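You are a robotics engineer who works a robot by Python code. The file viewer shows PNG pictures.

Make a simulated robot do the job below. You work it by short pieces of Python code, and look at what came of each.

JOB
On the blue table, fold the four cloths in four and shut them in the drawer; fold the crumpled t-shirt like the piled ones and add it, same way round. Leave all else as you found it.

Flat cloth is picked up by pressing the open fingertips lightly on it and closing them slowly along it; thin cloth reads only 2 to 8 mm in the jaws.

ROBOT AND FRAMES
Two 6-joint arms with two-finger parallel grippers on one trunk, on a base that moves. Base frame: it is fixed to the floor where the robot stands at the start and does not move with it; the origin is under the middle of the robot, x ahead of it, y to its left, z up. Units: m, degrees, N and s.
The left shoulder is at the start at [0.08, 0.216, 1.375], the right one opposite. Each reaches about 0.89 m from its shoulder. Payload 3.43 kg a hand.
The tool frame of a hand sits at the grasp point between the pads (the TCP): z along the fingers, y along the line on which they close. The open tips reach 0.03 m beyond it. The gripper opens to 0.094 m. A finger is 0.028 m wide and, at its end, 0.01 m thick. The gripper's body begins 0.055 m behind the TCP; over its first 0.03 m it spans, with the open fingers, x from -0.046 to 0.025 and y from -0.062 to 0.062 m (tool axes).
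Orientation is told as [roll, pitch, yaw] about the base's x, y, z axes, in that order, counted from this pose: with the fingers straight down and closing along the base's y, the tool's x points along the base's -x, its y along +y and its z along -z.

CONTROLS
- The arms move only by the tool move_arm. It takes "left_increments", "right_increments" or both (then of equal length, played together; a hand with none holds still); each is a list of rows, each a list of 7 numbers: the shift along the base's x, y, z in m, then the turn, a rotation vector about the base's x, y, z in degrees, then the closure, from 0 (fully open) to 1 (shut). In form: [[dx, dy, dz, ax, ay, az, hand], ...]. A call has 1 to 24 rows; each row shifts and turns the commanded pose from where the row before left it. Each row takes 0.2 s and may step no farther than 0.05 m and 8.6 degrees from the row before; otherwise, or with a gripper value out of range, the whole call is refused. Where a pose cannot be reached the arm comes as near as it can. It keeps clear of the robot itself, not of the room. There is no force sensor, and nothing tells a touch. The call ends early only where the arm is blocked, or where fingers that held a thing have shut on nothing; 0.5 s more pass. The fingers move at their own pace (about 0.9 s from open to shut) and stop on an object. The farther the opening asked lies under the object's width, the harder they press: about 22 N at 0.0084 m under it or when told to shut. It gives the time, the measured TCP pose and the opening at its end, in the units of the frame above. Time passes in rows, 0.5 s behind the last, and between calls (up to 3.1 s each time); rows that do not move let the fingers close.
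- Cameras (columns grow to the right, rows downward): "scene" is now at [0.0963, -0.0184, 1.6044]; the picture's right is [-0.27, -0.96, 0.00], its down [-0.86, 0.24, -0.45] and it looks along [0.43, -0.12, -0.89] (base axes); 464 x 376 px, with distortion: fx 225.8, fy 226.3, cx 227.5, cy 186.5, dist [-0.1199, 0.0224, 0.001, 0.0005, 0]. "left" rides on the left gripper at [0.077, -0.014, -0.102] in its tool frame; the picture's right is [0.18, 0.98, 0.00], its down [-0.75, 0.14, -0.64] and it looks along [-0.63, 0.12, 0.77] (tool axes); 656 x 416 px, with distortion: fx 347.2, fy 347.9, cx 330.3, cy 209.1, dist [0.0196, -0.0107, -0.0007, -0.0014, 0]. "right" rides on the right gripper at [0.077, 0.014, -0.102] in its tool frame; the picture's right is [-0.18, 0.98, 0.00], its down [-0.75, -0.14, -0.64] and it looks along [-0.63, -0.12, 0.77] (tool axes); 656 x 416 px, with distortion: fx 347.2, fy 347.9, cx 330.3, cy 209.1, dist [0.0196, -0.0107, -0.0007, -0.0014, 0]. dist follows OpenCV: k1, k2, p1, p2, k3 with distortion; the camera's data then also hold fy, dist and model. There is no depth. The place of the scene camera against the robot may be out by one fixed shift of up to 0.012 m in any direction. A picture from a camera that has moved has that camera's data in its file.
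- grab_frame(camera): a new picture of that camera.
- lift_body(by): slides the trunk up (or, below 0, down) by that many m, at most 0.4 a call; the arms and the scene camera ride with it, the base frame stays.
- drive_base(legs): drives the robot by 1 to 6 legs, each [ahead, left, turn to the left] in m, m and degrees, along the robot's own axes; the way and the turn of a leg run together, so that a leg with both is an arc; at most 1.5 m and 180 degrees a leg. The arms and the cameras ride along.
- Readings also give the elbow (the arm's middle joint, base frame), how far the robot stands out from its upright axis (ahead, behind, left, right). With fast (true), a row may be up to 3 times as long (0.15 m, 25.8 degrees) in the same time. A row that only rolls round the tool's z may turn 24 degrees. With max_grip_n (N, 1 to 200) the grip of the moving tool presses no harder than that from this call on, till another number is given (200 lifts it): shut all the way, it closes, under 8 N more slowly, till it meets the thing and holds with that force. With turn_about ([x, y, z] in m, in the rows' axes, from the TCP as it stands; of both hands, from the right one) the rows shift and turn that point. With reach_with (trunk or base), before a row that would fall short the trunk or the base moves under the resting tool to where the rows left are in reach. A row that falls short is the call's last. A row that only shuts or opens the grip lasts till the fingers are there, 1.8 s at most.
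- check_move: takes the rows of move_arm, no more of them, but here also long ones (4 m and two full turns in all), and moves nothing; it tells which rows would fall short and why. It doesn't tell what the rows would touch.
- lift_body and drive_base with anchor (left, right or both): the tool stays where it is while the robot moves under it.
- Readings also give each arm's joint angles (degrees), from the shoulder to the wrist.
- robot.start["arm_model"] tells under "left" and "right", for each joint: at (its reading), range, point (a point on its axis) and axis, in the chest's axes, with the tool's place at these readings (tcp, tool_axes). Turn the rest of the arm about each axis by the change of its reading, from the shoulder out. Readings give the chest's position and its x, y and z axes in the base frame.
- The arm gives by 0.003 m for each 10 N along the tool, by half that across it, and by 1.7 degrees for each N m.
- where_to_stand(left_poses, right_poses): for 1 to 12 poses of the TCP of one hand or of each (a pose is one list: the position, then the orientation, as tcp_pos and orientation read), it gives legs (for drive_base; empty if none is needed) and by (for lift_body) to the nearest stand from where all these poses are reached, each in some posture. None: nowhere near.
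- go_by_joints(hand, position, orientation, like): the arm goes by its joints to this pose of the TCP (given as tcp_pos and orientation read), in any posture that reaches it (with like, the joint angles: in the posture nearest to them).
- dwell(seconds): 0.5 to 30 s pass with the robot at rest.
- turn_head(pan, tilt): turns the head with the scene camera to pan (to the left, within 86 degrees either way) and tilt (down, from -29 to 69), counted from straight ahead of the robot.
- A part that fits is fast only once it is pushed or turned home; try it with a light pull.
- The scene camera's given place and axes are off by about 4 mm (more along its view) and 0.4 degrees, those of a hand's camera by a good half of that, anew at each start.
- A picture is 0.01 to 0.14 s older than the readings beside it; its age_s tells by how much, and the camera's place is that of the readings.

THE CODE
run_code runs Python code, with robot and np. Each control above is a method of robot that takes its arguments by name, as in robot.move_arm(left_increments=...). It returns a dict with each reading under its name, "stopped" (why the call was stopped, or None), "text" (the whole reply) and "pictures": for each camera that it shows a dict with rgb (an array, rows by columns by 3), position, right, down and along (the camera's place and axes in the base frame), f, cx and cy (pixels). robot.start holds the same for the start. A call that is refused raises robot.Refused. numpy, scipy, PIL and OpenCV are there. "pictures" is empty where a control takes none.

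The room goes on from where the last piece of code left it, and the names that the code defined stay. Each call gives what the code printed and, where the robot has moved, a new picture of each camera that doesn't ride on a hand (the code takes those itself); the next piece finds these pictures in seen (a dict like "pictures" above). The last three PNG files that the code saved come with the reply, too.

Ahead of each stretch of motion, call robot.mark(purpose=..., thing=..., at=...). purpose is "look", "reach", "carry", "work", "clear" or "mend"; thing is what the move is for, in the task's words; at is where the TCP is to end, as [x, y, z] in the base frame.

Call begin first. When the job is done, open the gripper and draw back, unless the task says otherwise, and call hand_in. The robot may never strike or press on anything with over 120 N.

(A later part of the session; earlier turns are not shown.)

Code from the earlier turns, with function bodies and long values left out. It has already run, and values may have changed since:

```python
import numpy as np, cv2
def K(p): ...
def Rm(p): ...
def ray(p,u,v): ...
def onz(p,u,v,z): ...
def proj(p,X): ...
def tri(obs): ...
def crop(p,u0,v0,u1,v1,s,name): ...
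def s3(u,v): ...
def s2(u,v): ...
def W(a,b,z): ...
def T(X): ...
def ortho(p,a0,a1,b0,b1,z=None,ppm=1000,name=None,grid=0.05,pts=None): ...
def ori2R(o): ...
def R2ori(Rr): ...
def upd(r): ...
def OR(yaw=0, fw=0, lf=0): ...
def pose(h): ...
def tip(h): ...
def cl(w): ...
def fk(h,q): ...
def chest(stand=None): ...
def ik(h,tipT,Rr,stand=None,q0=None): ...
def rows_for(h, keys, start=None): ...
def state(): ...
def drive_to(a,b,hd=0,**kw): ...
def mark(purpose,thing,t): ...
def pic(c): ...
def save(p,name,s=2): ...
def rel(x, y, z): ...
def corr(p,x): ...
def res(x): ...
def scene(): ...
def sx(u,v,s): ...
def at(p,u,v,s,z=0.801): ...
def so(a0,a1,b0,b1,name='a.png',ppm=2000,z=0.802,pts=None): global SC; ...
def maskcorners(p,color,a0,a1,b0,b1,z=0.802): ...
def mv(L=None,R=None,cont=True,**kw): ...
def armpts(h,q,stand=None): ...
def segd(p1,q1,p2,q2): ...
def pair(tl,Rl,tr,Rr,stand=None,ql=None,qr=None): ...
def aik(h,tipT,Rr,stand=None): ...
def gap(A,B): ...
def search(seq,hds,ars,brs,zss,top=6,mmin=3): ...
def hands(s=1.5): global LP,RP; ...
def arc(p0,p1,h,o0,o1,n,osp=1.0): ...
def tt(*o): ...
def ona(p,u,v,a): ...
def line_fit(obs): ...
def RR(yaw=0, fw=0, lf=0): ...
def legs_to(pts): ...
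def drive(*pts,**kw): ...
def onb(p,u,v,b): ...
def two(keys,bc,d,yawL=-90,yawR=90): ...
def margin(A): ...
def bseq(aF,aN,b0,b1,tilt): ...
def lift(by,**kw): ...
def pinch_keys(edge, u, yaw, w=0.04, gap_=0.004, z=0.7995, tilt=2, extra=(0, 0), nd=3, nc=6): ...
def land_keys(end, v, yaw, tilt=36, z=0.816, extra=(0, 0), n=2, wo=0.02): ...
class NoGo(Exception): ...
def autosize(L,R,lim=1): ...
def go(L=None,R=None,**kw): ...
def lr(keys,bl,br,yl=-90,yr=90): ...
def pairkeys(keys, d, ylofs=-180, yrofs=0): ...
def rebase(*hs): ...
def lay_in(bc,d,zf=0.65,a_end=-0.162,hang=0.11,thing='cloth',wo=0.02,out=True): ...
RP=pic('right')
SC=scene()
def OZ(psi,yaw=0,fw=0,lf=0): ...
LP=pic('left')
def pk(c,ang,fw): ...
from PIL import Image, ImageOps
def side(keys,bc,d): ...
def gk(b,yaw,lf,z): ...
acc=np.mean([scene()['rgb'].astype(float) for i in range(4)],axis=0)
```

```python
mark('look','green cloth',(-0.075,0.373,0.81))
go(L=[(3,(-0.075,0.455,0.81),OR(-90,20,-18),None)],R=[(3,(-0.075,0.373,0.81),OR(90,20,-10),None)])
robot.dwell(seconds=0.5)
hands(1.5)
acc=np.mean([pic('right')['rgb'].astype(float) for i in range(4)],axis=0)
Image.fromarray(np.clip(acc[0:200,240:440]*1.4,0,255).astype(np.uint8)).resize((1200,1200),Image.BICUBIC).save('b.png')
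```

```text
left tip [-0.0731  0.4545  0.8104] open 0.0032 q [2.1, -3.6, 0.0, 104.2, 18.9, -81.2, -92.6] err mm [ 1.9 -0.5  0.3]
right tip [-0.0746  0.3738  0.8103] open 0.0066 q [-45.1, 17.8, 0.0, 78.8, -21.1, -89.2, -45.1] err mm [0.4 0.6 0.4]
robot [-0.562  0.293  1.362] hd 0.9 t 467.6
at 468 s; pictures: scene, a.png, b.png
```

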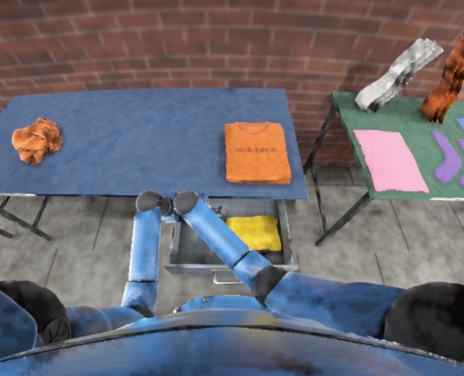

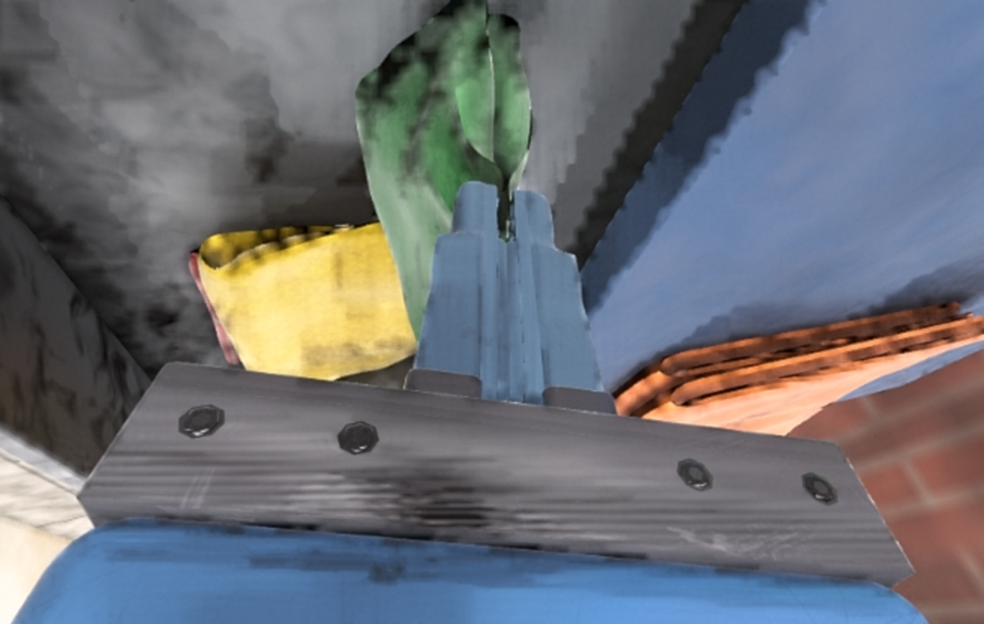

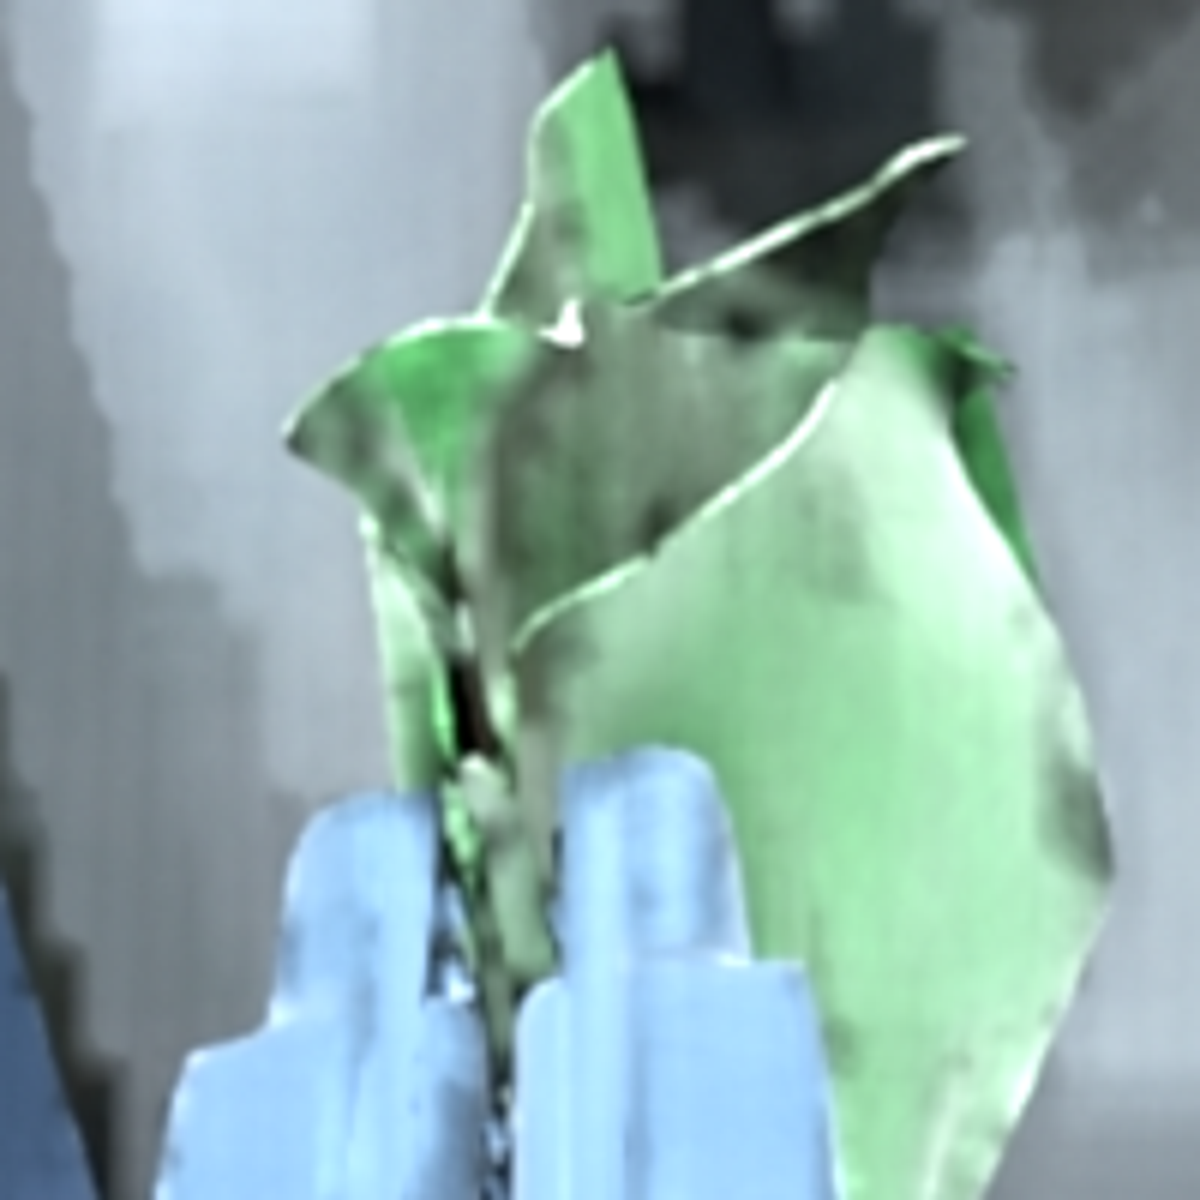

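```python
def side2(keys):
    return dict(L=[(n,(a,0.443,z),OR(-90,fw,ll),g) for n,a,z,fw,ll,g in keys],R=[(n,(a,0.361,z+0.001),OR(90,fw,ll+7),g) for n,a,z,fw,ll,g in keys])
mark('mend','green cloth',(-0.195,0.443,0.664))
go(**side2([(4,-0.035,0.772,34,4,None),(3,-0.075,0.745,40,8,None),(2,-0.11,0.712,38,10,None),(2,-0.145,0.684,32,10,None),(3,-0.192,0.665,20,10,None)]))
hands(1.5)
```

```text
left tip [-0.1903  0.4418  0.6672] open 0.0035 q [-27.1, -15.2, 0.0, 90.0, -20.0, -61.7, -56.1] err mm [ 1.4 -1.   2.2]
right tip [-0.1928  0.3613  0.6666] open 0.0063 q [-45.0, -5.3, 0.0, 79.8, -2.5, -48.0, -43.4] err mm [-0.7 -0.   0.6]
robot [-0.563  0.292  1.362] hd 0.9 t 472.0
at 472 s; pictures: scene, a.png, b.png
```

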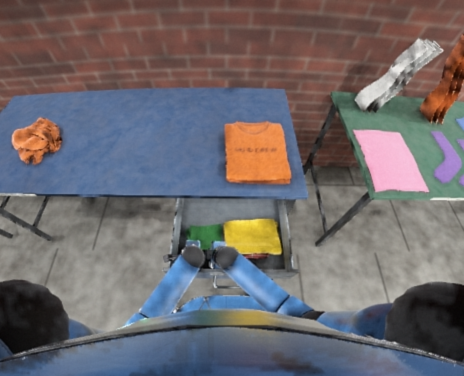

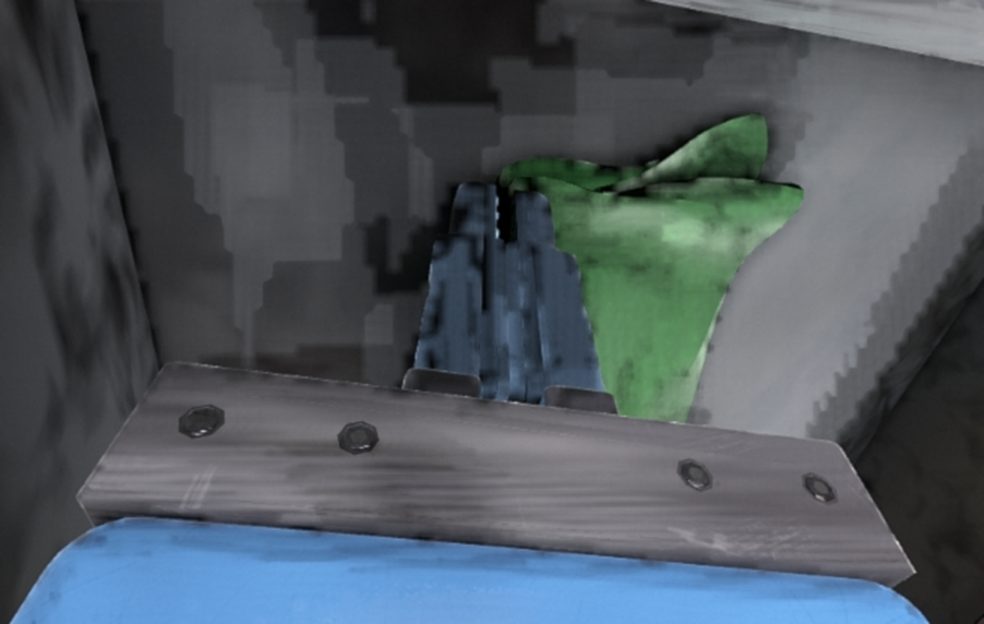

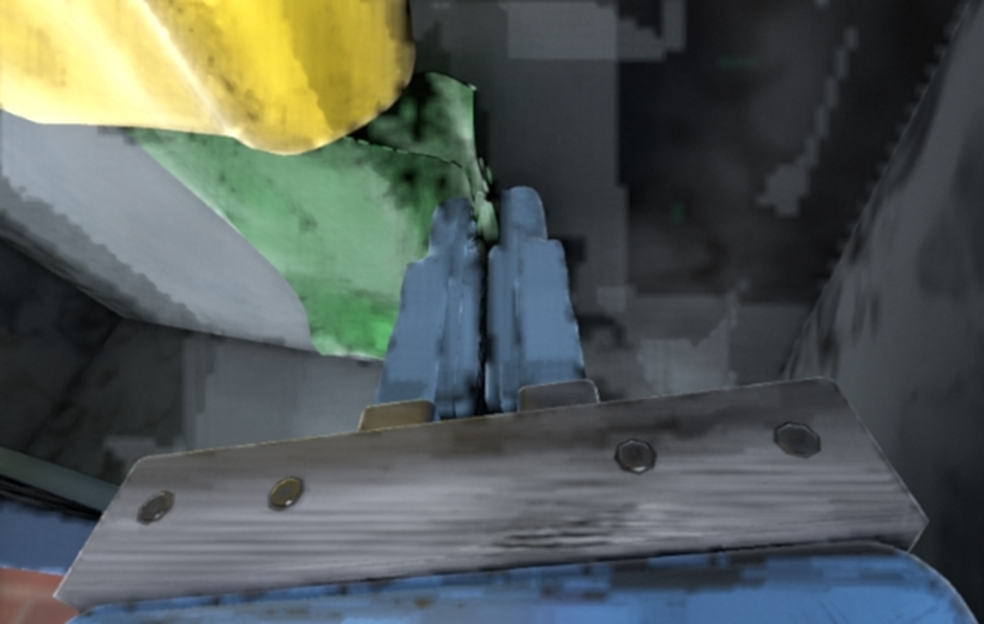

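```python
print(np.round(at(LP,765,115,1.5,0.655),3),np.round(at(LP,802,190,1.5,0.657),3))
mark('clear','green cloth',(-0.19,0.44,0.80))
go(L=[(3,(-0.194,0.440,0.668),OR(-90,16,11),cl(0.02)),(2,(-0.212,0.438,0.676),OR(-90,8,11),None),(2,(-0.214,0.436,0.71),OR(-90,8,10),None),(3,(-0.16,0.45,0.80),OR(-90,14,4),None)],
   R=[(3,(-0.195,0.358,0.668),OR(90,16,18),cl(0.02)),(2,(-0.213,0.356,0.676),OR(90,8,18),None),(2,(-0.215,0.352,0.71),OR(90,8,17),None),(3,(-0.16,0.30,0.80),OR(90,14,6),None)])
hands(1.5)
so(-0.35,0.1,0.0,0.6,'s.png',1800,z=0.66)
```

```text
[-0.089  0.478  0.655] [-0.055  0.453  0.657]
left tip [-0.1585  0.4492  0.8004] open 0.0199 q [-16.3, -11.9, 0.0, 113.6, -7.4, -89.1, -74.9] err mm [ 1.5 -0.7  0.4]
right tip [-0.16    0.299   0.8002] open 0.0203 q [-35.9, -4.4, 0.0, 106.3, -3.2, -86.8, -53.7] err mm [ 0.  -1.2  0.2]
robot [-0.562  0.292  1.362] hd 0.9 t 474.5
at 474 s; pictures: scene, a.png, b.png, s.png
```

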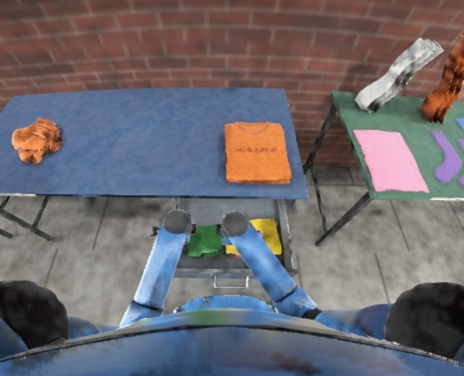

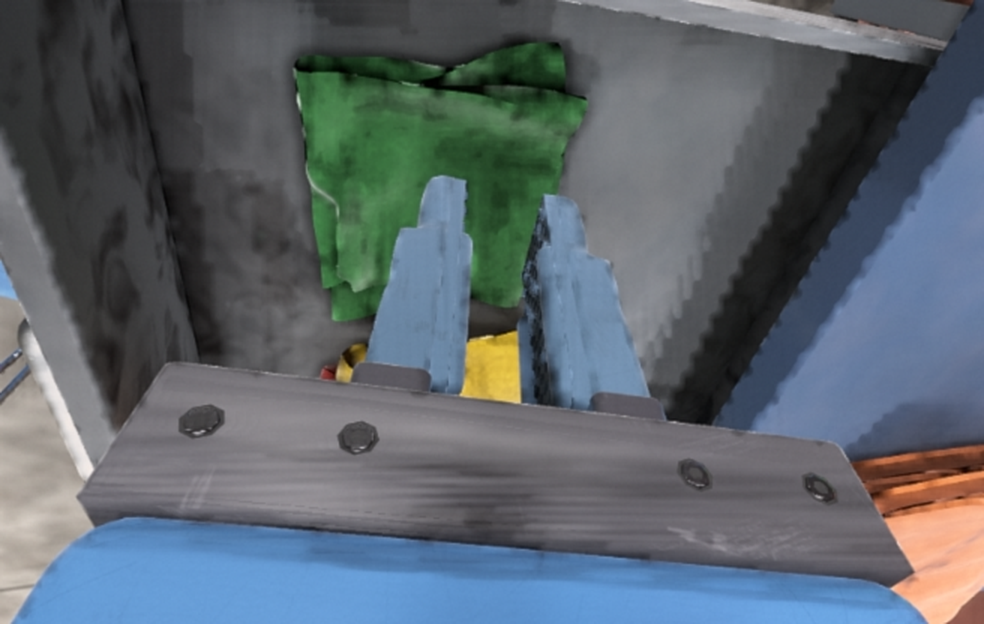

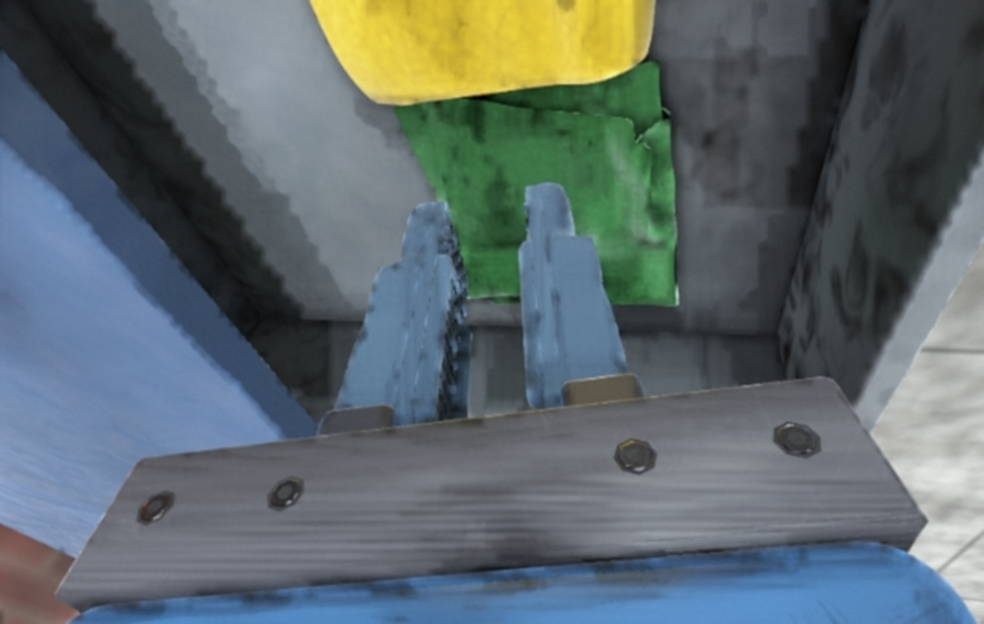

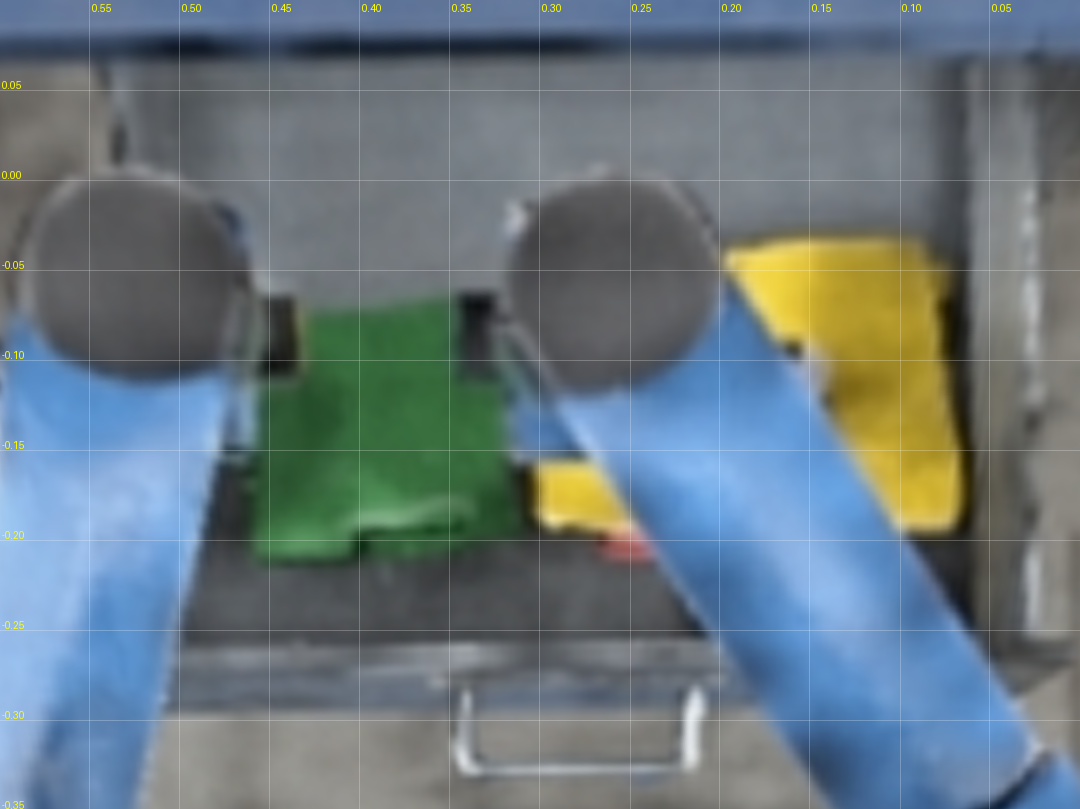

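```python
acc=np.mean([pic('left')['rgb'].astype(float) for i in range(4)],axis=0)
Image.fromarray(np.clip(acc[10:250,170:420]*1.4,0,255).astype(np.uint8)).resize((1250,1200),Image.BICUBIC).save('a.png')
for nm,u,v in [('near left',296,65),('lower far-left',558,43),('upper far-left',587,98),('far right',517,305),('near right',333,320),('top near right',325,287)]: print('L',nm,np.round(at(LP,u,v,1.5,0.656),3))
so(-0.42,-0.2,0.1,0.5,'s.png',2500,z=0.696)
```

```text
L near left [-0.217  0.452  0.656]
L lower far-left [-0.093  0.478  0.656]
L upper far-left [-0.069  0.454  0.656]
L far right [-0.08   0.315  0.656]
L near right [-0.202  0.304  0.656]
L top near right [-0.206  0.329  0.656]
at 474 s; pictures: a.png, s.png
```

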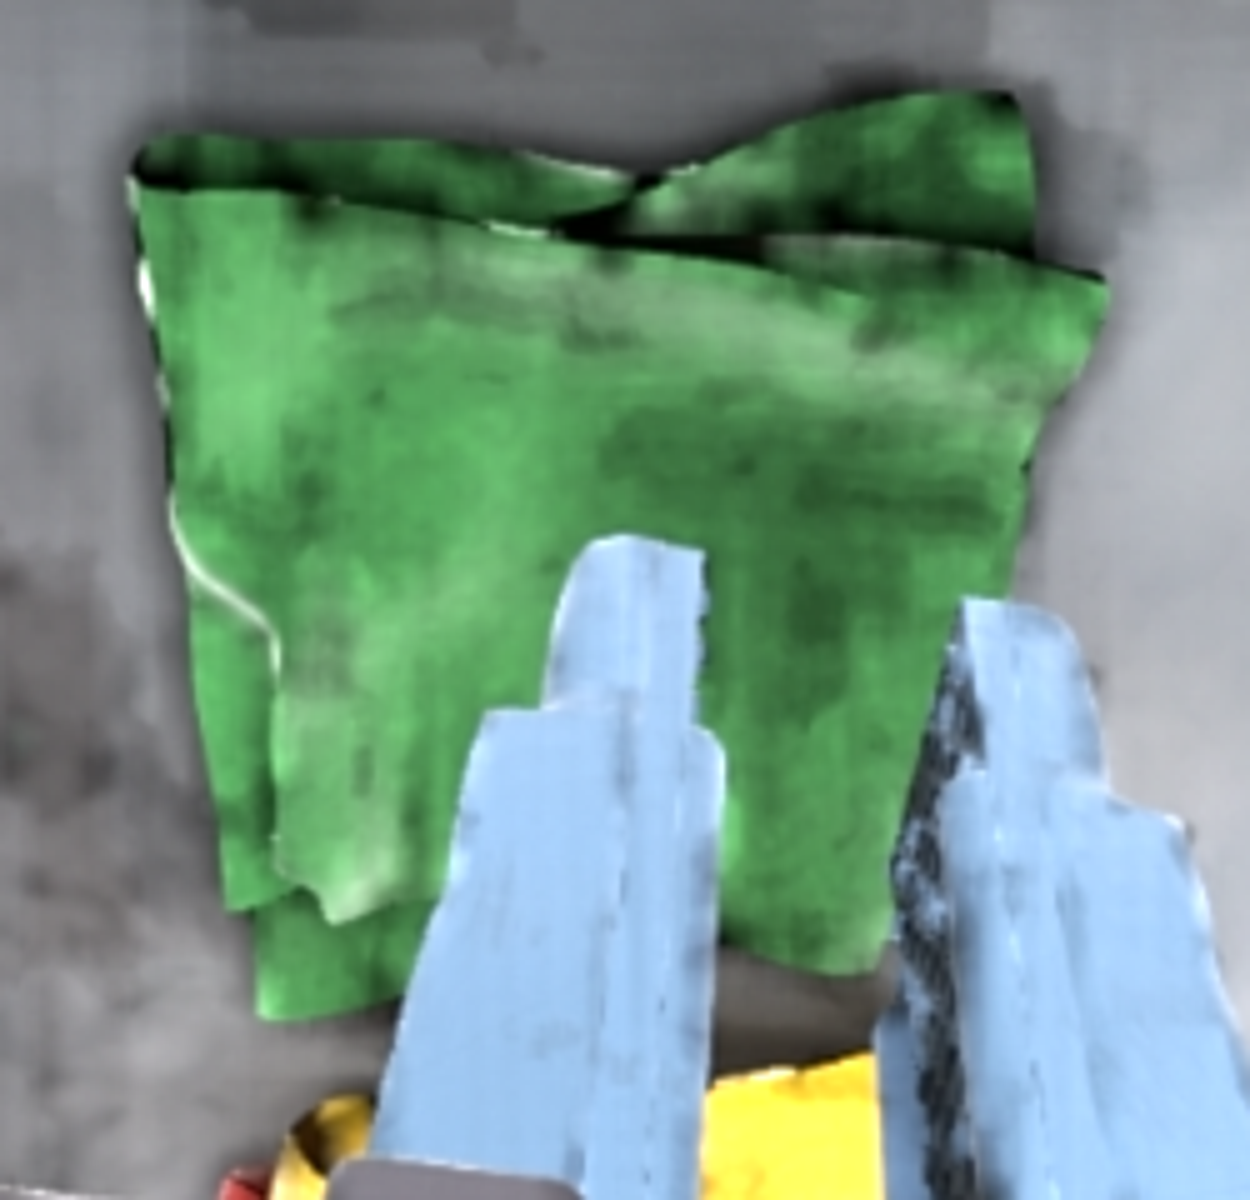

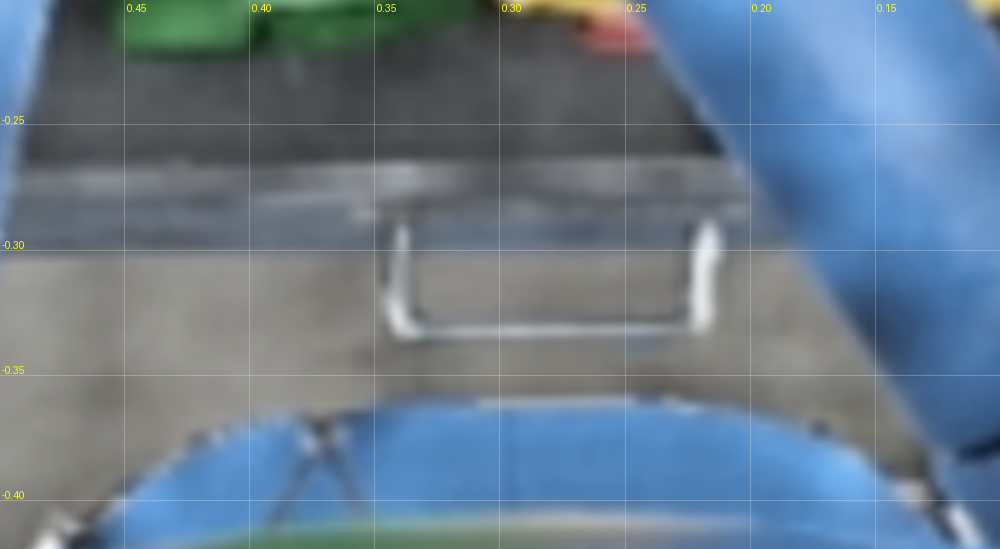

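```python
for t,fw in [((-0.325,0.42,0.80),8),((-0.325,0.42,0.74),8),((-0.325,0.42,0.74),20),((-0.2,0.42,0.735),30),((-0.004,0.42,0.735),45)]:
    A=aik('left',t,OR(-90,fw,0)); print(t,fw,None if A is None else (np.round(A['q']),round(margin(A),1),np.round(T(A['el']),2),np.round(T(A['wr']),2)))
r=robot.check_move(left_increments=[[*(W(-0.165,0,0)-W(0,0,0)),0,0,0,1.0],[0,0,-0.06,0,0,0,1.0]]); print(r['text'])
tt((LP,22,325,1.5),(SC,0,0,1)) if False else None
print(np.round(at(LP,0,130,1.5,0.768),3),np.round(at(LP,110,440,1.5,0.768),3),np.round(at(LP,15,300,1.5,0.768),3),np.round(at(LP,95,470,1.5,0.768),3))
print(np.round(at(RP,984,150,1.5,0.768),3),np.round(at(RP,855,412,1.5,0.768),3),np.round(at(RP,984,245,1.5,0.768),3),np.round(at(RP,872,435,1.5,0.768),3))
```

```text
(-0.325, 0.42, 0.8) 8 (array([-36., -33., 129.,  -5., -89., -55.]), np.float64(18.4), array([-0.62,  0.6 ,  1.04]), array([-0.36,  0.42,  1.03]))
(-0.325, 0.42, 0.74) 8 (array([-36., -32., 117.,  -5., -79., -55.]), np.float64(20.4), array([-0.62,  0.6 ,  1.03]), array([-0.36,  0.42,  0.97]))
(-0.325, 0.42, 0.74) 20 (array([-49., -37., 117., -16., -68., -38.]), np.float64(7.2), array([-0.61,  0.65,  1.05]), array([-0.41,  0.42,  0.96]))
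(-0.2, 0.42, 0.735) 30 (array([-29., -25., 107., -16., -56., -56.]), np.float64(27.3), array([-0.59,  0.57,  1.02]), array([-0.32,  0.42,  0.94]))
(-0.004, 0.42, 0.735) 45 (array([-17.,  -2.,  81., -19., -37., -63.]), np.float64(39.5), array([-0.46,  0.5 ,  1.  ]), array([-0.17,  0.42,  0.9 ]))
every row is in reach
[-0.284  0.454  0.768] [-0.285  0.334  0.768] [-0.296  0.401  0.768] [-0.294  0.317  0.768]
[-0.286  0.303  0.768] [-0.289  0.429  0.768] [-0.298  0.336  0.768] [-0.3    0.447  0.768]
at 474 s; pictures: scene
```

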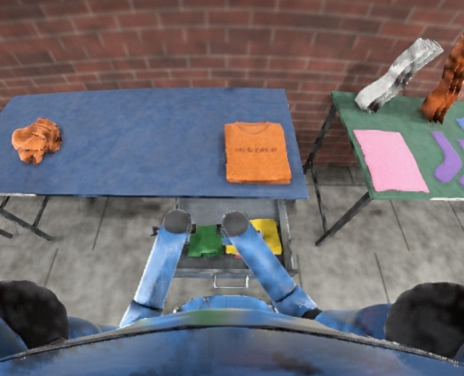

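```python
rebase()
mark('work','drawer',(-0.004,0.41,0.737))
go(L=[(4,(-0.315,0.42,0.795),OR(-90,7,0),1.0),(2,(-0.322,0.41,0.742),OR(-90,7,0),None),(2,(-0.295,0.41,0.738),OR(-90,10,0),None),(4,(-0.17,0.41,0.737),OR(-90,28,0),None),(4,(-0.05,0.41,0.737),OR(-90,42,0),None),(3,(-0.012,0.41,0.737),OR(-90,45,0),None),(2,(-0.003,0.41,0.737),None,None)],
   R=[(4,(-0.14,0.17,0.90),OR(70,22,0),cl(0.03)),(2,(-0.13,0.12,0.93),OR(60,26,0),None),(2,None,None,None),(4,None,None,None),(4,None,None,None),(3,None,None,None),(2,None,None,None)])
hands(1.5)
```

```text
left tip [-0.0071  0.4103  0.7369] open 0.0 q [-18.3, -2.0, 0.0, 81.4, -20.5, -37.9, -60.8] err mm [-4.   0.2 -0. ]
right tip [-0.1298  0.1204  0.9307] open 0.0304 q [-9.0, -11.3, 0.0, 134.3, -4.3, -97.3, -51.7] err mm [0.2 0.4 0.7]
robot [-0.564  0.292  1.362] hd 0.9 t 479.5
at 480 s; pictures: scene, a.png, b.png
```

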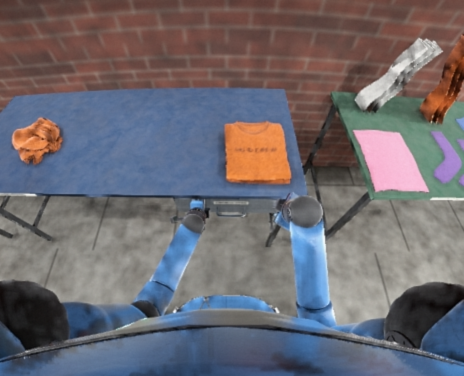

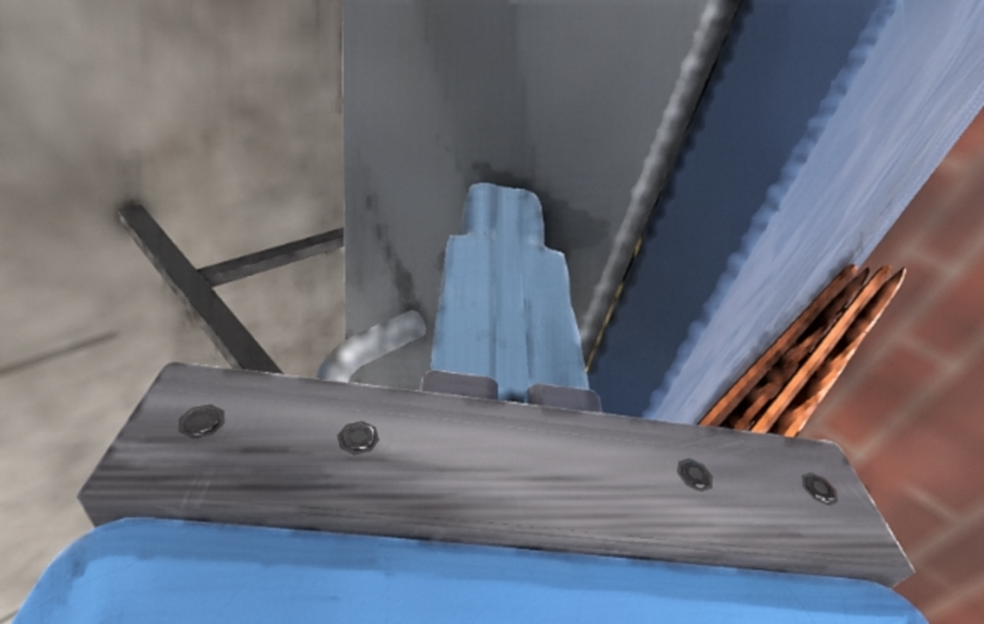

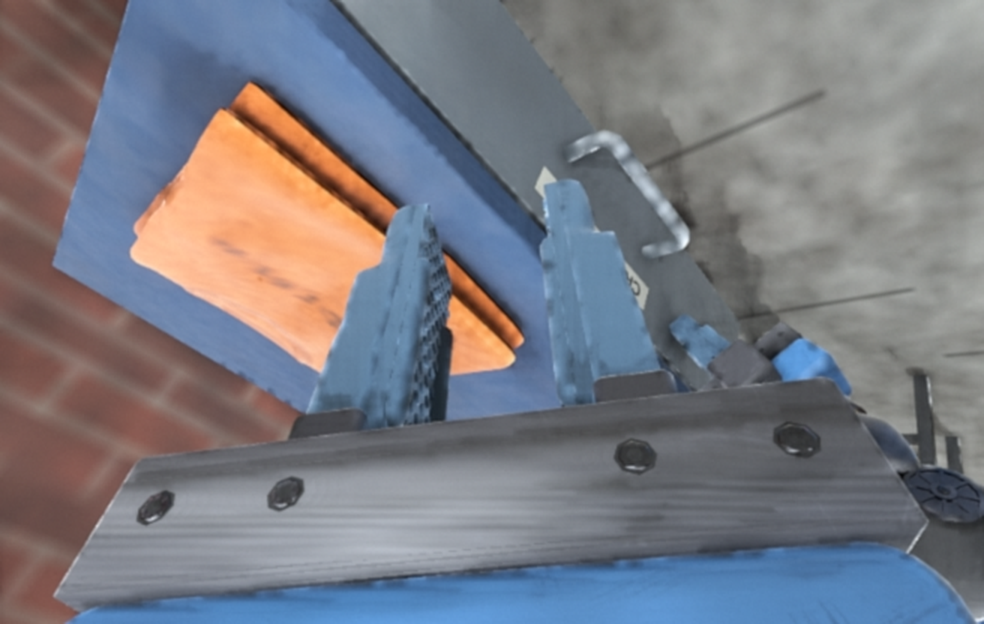

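```python
print('bar',np.round(at(RP,650,190,1.5,0.696),3))
mark('clear','drawer',(-0.12,0.50,0.93))
go(L=[(2,(-0.06,0.42,0.77),OR(-90,42,0),None),(5,(-0.13,0.52,0.93),OR(-60,26,0),cl(0.03))])
LP=pic('left'); save(LP,'a.png',2)
acc=np.mean([scene()['rgb'].astype(float) for i in range(4)],axis=0)
p=scene(); p['rgb']=acc.astype(np.uint8)
ortho(p,-0.02,0.5,-0.05,0.42,z=0.845,ppm=2000,name='b.png')
mark('reach','t-shirt',(0.2,1.3,0.95))
drive((-0.27,1.33,0))
state(); rebase()
so(0.0,0.65,1.0,1.7,'s.png',1600,z=0.83)
```

```text
bar [-0.034  0.289  0.696]
left tip [-0.1302  0.5193  0.9298] open 0.0301 q [1.4, -11.4, 0.0, 134.3, 0.9, -96.7, -62.2] err mm [-0.3 -0.7 -0.3]
right tip [-0.1286  0.1215  0.9298] open 0.0304 q [-9.2, -11.3, 0.0, 134.3, -4.4, -97.3, -51.5] err mm [ 1.4  1.5 -0.2]
robot [-0.562  0.292  1.362] hd 0.9 t 481.4
left tip [0.1643 1.5391 0.93  ] open 0.0301 q [1.5, -11.3, 0.0, 134.2, 0.8, -96.9, -62.3] 
right tip [0.1596 1.1404 0.9297] open 0.0304 q [-9.2, -11.4, 0.0, 134.3, -4.4, -97.3, -51.6] 
robot [-0.271  1.318  1.362] hd -0.1 t 487.0
left tip [0.1643 1.5391 0.93  ] open 0.0301 q [1.5, -11.3, 0.0, 134.2, 0.8, -96.9, -62.3] 
right tip [0.1596 1.1404 0.9297] open 0.0304 q [-9.2, -11.4, 0.0, 134.3, -4.4, -97.3, -51.6] 
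robot [-0.271  1.318  1.362] hd -0.1 t 487.0
at 487 s; pictures: scene, a.png, b.png, s.png
```

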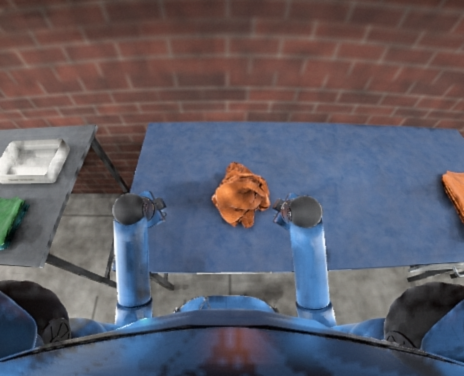

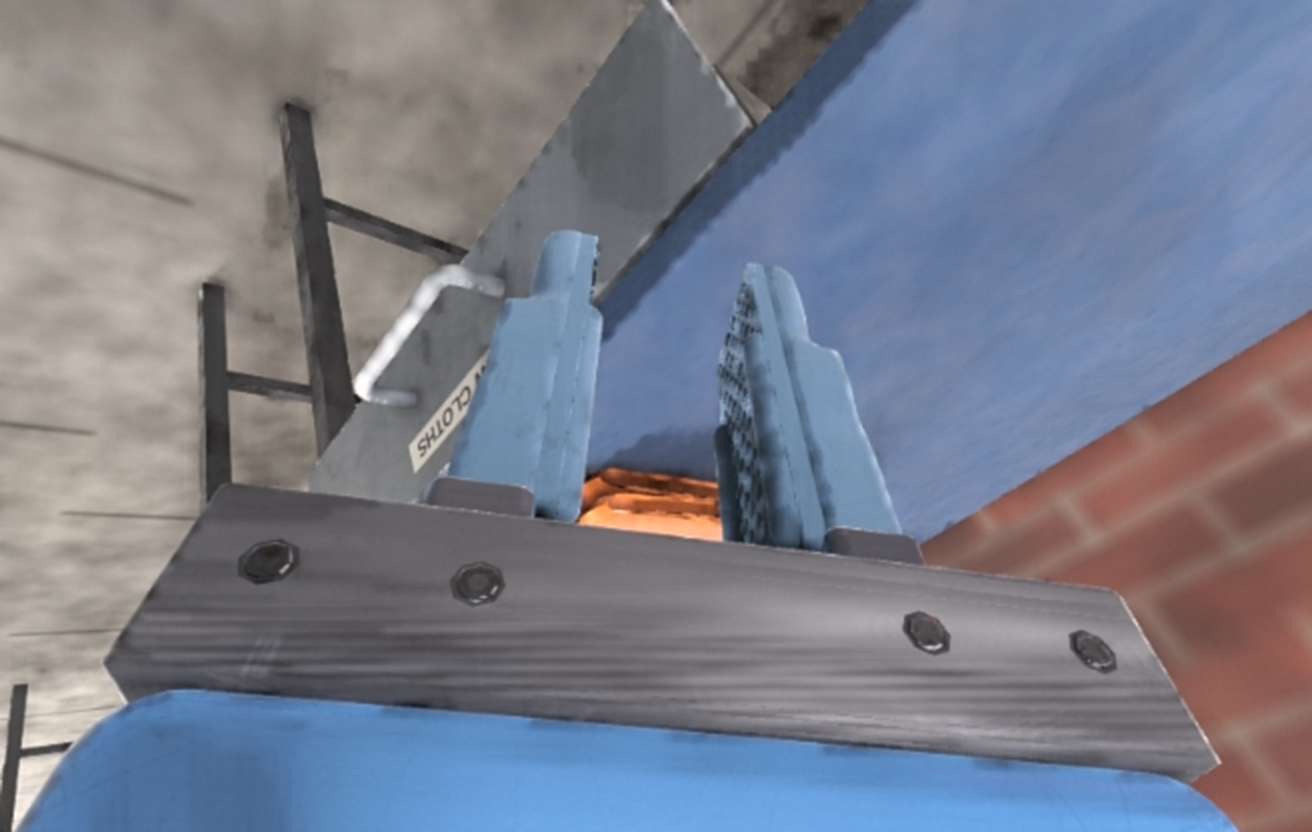

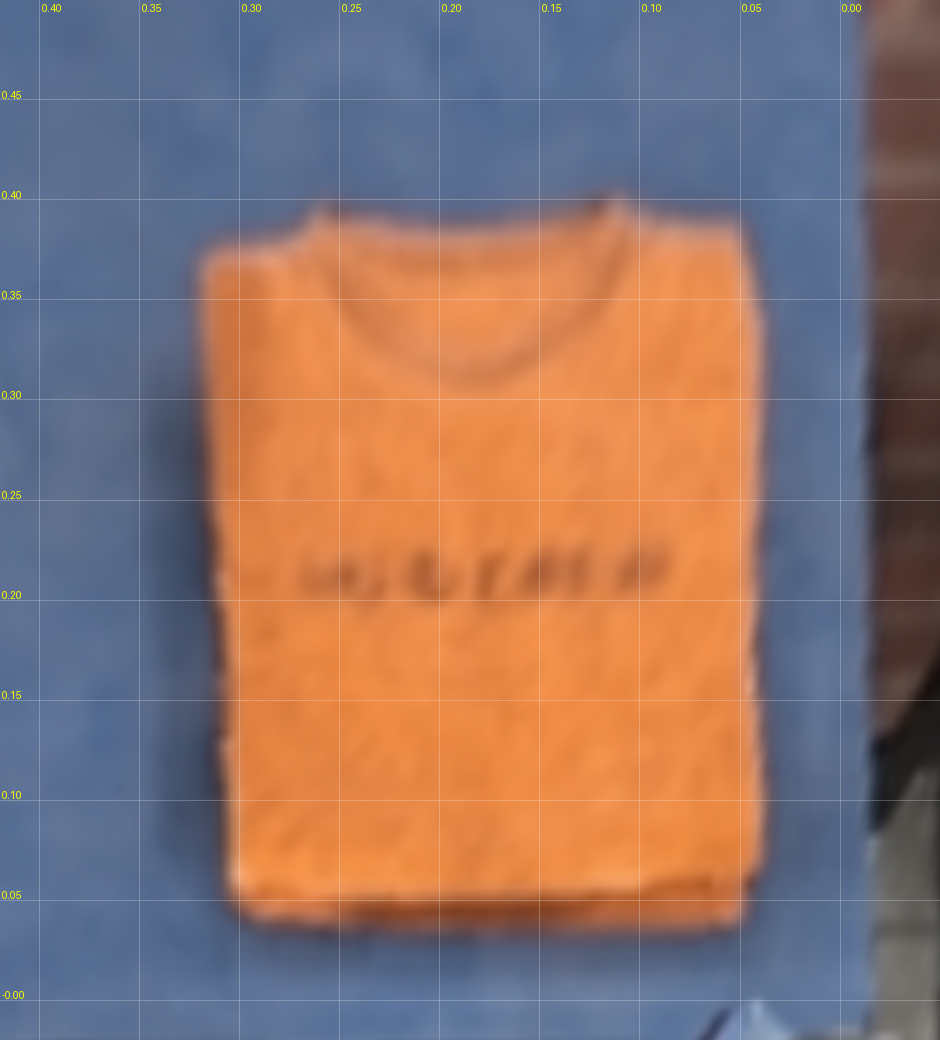

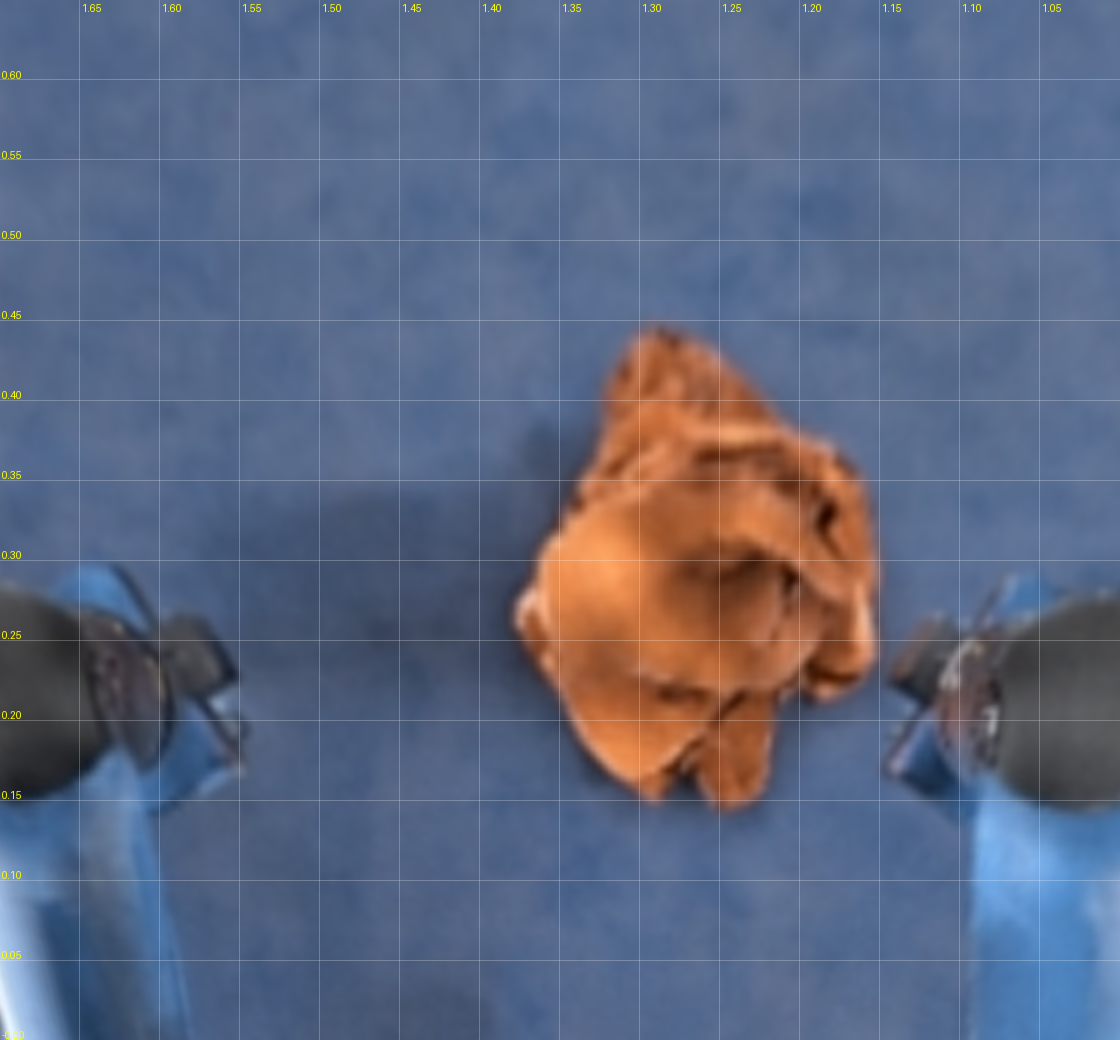

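```python
hands(1.5)
acc=np.mean([scene()['rgb'].astype(float) for i in range(6)],axis=0)
Image.fromarray(acc[150:240,195:285].astype(np.uint8)).resize((90*12,90*12),Image.LANCZOS).save('s.png')
```

```text
at 487 s; pictures: a.png, b.png, s.png
```

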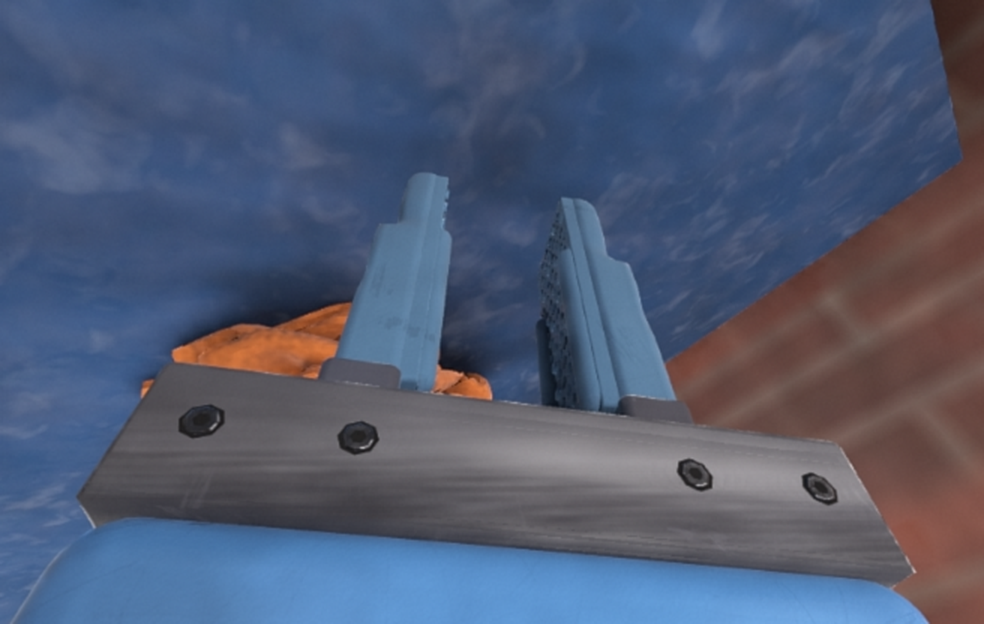

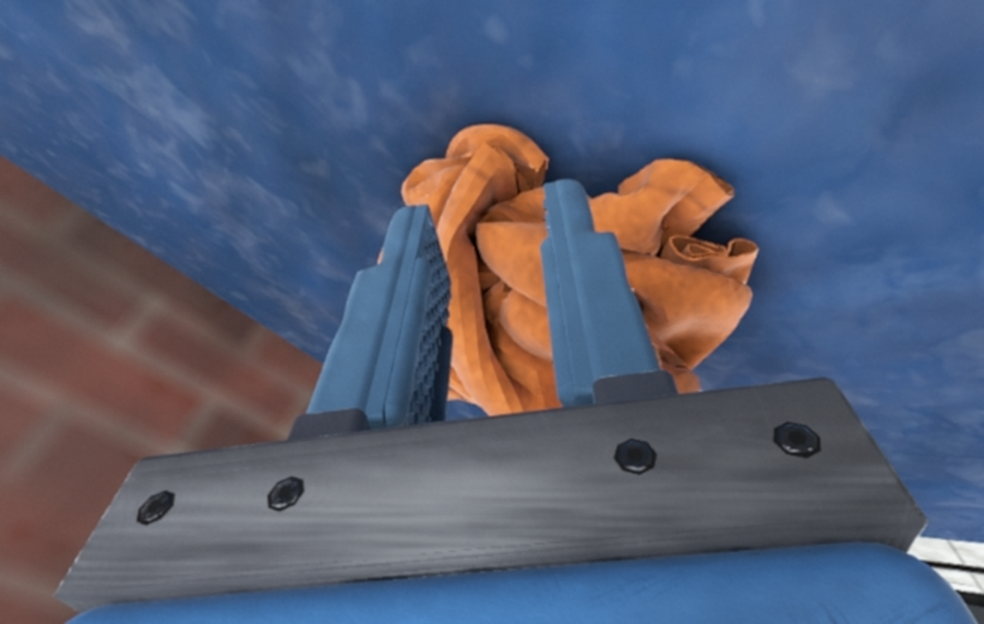

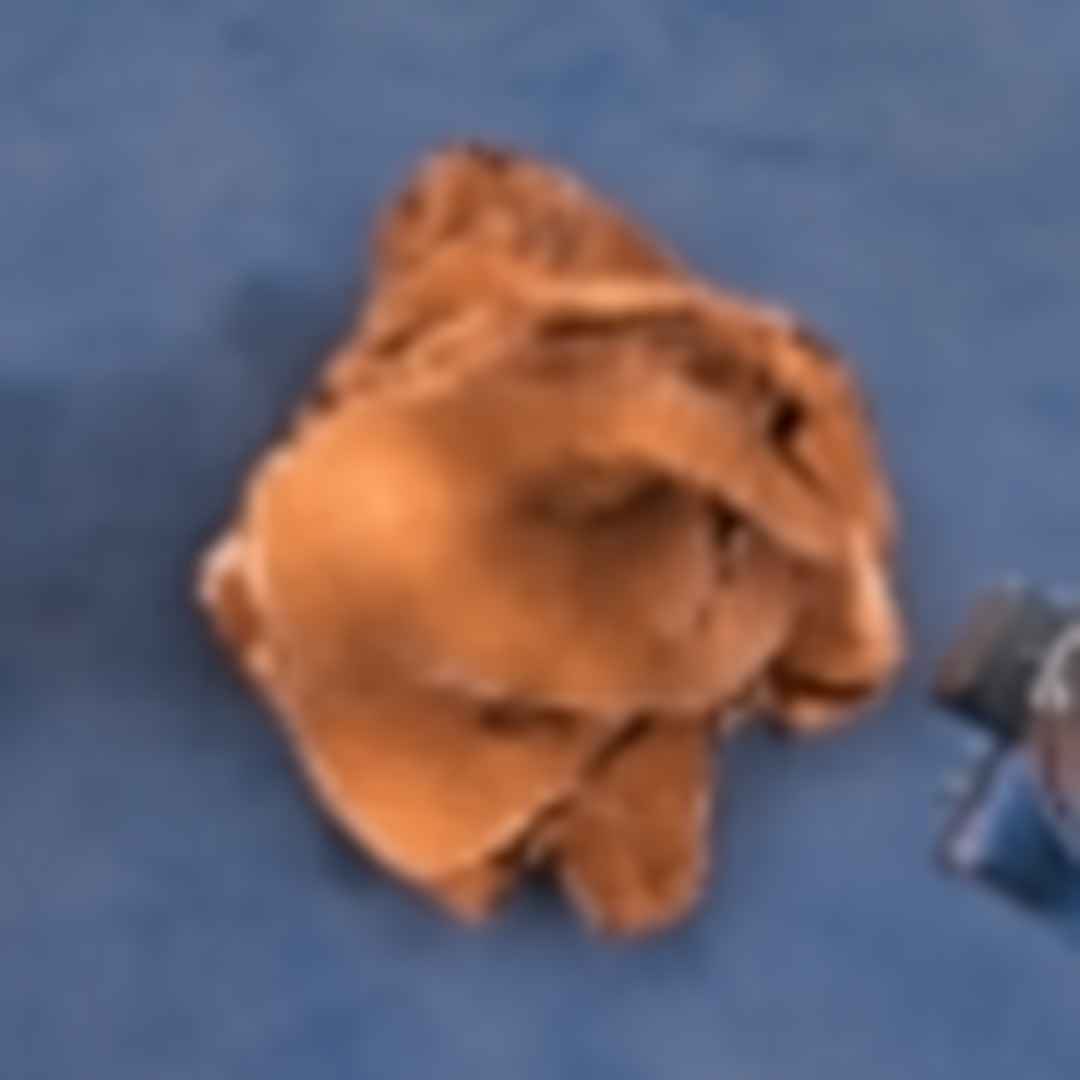

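```python
acc=np.mean([pic('right')['rgb'].astype(float) for i in range(6)],axis=0)
Image.fromarray(np.clip(acc[70:280,250:520]*1.1,0,255).astype(np.uint8)).resize((270*5,210*5),Image.LANCZOS).save('b.png')
Image.fromarray(np.clip(acc[95:215,395:520]*1.1,0,255).astype(np.uint8)).resize((125*9,120*9),Image.LANCZOS).save('a.png')
```

```text
at 487 s; pictures: b.png, a.png
```

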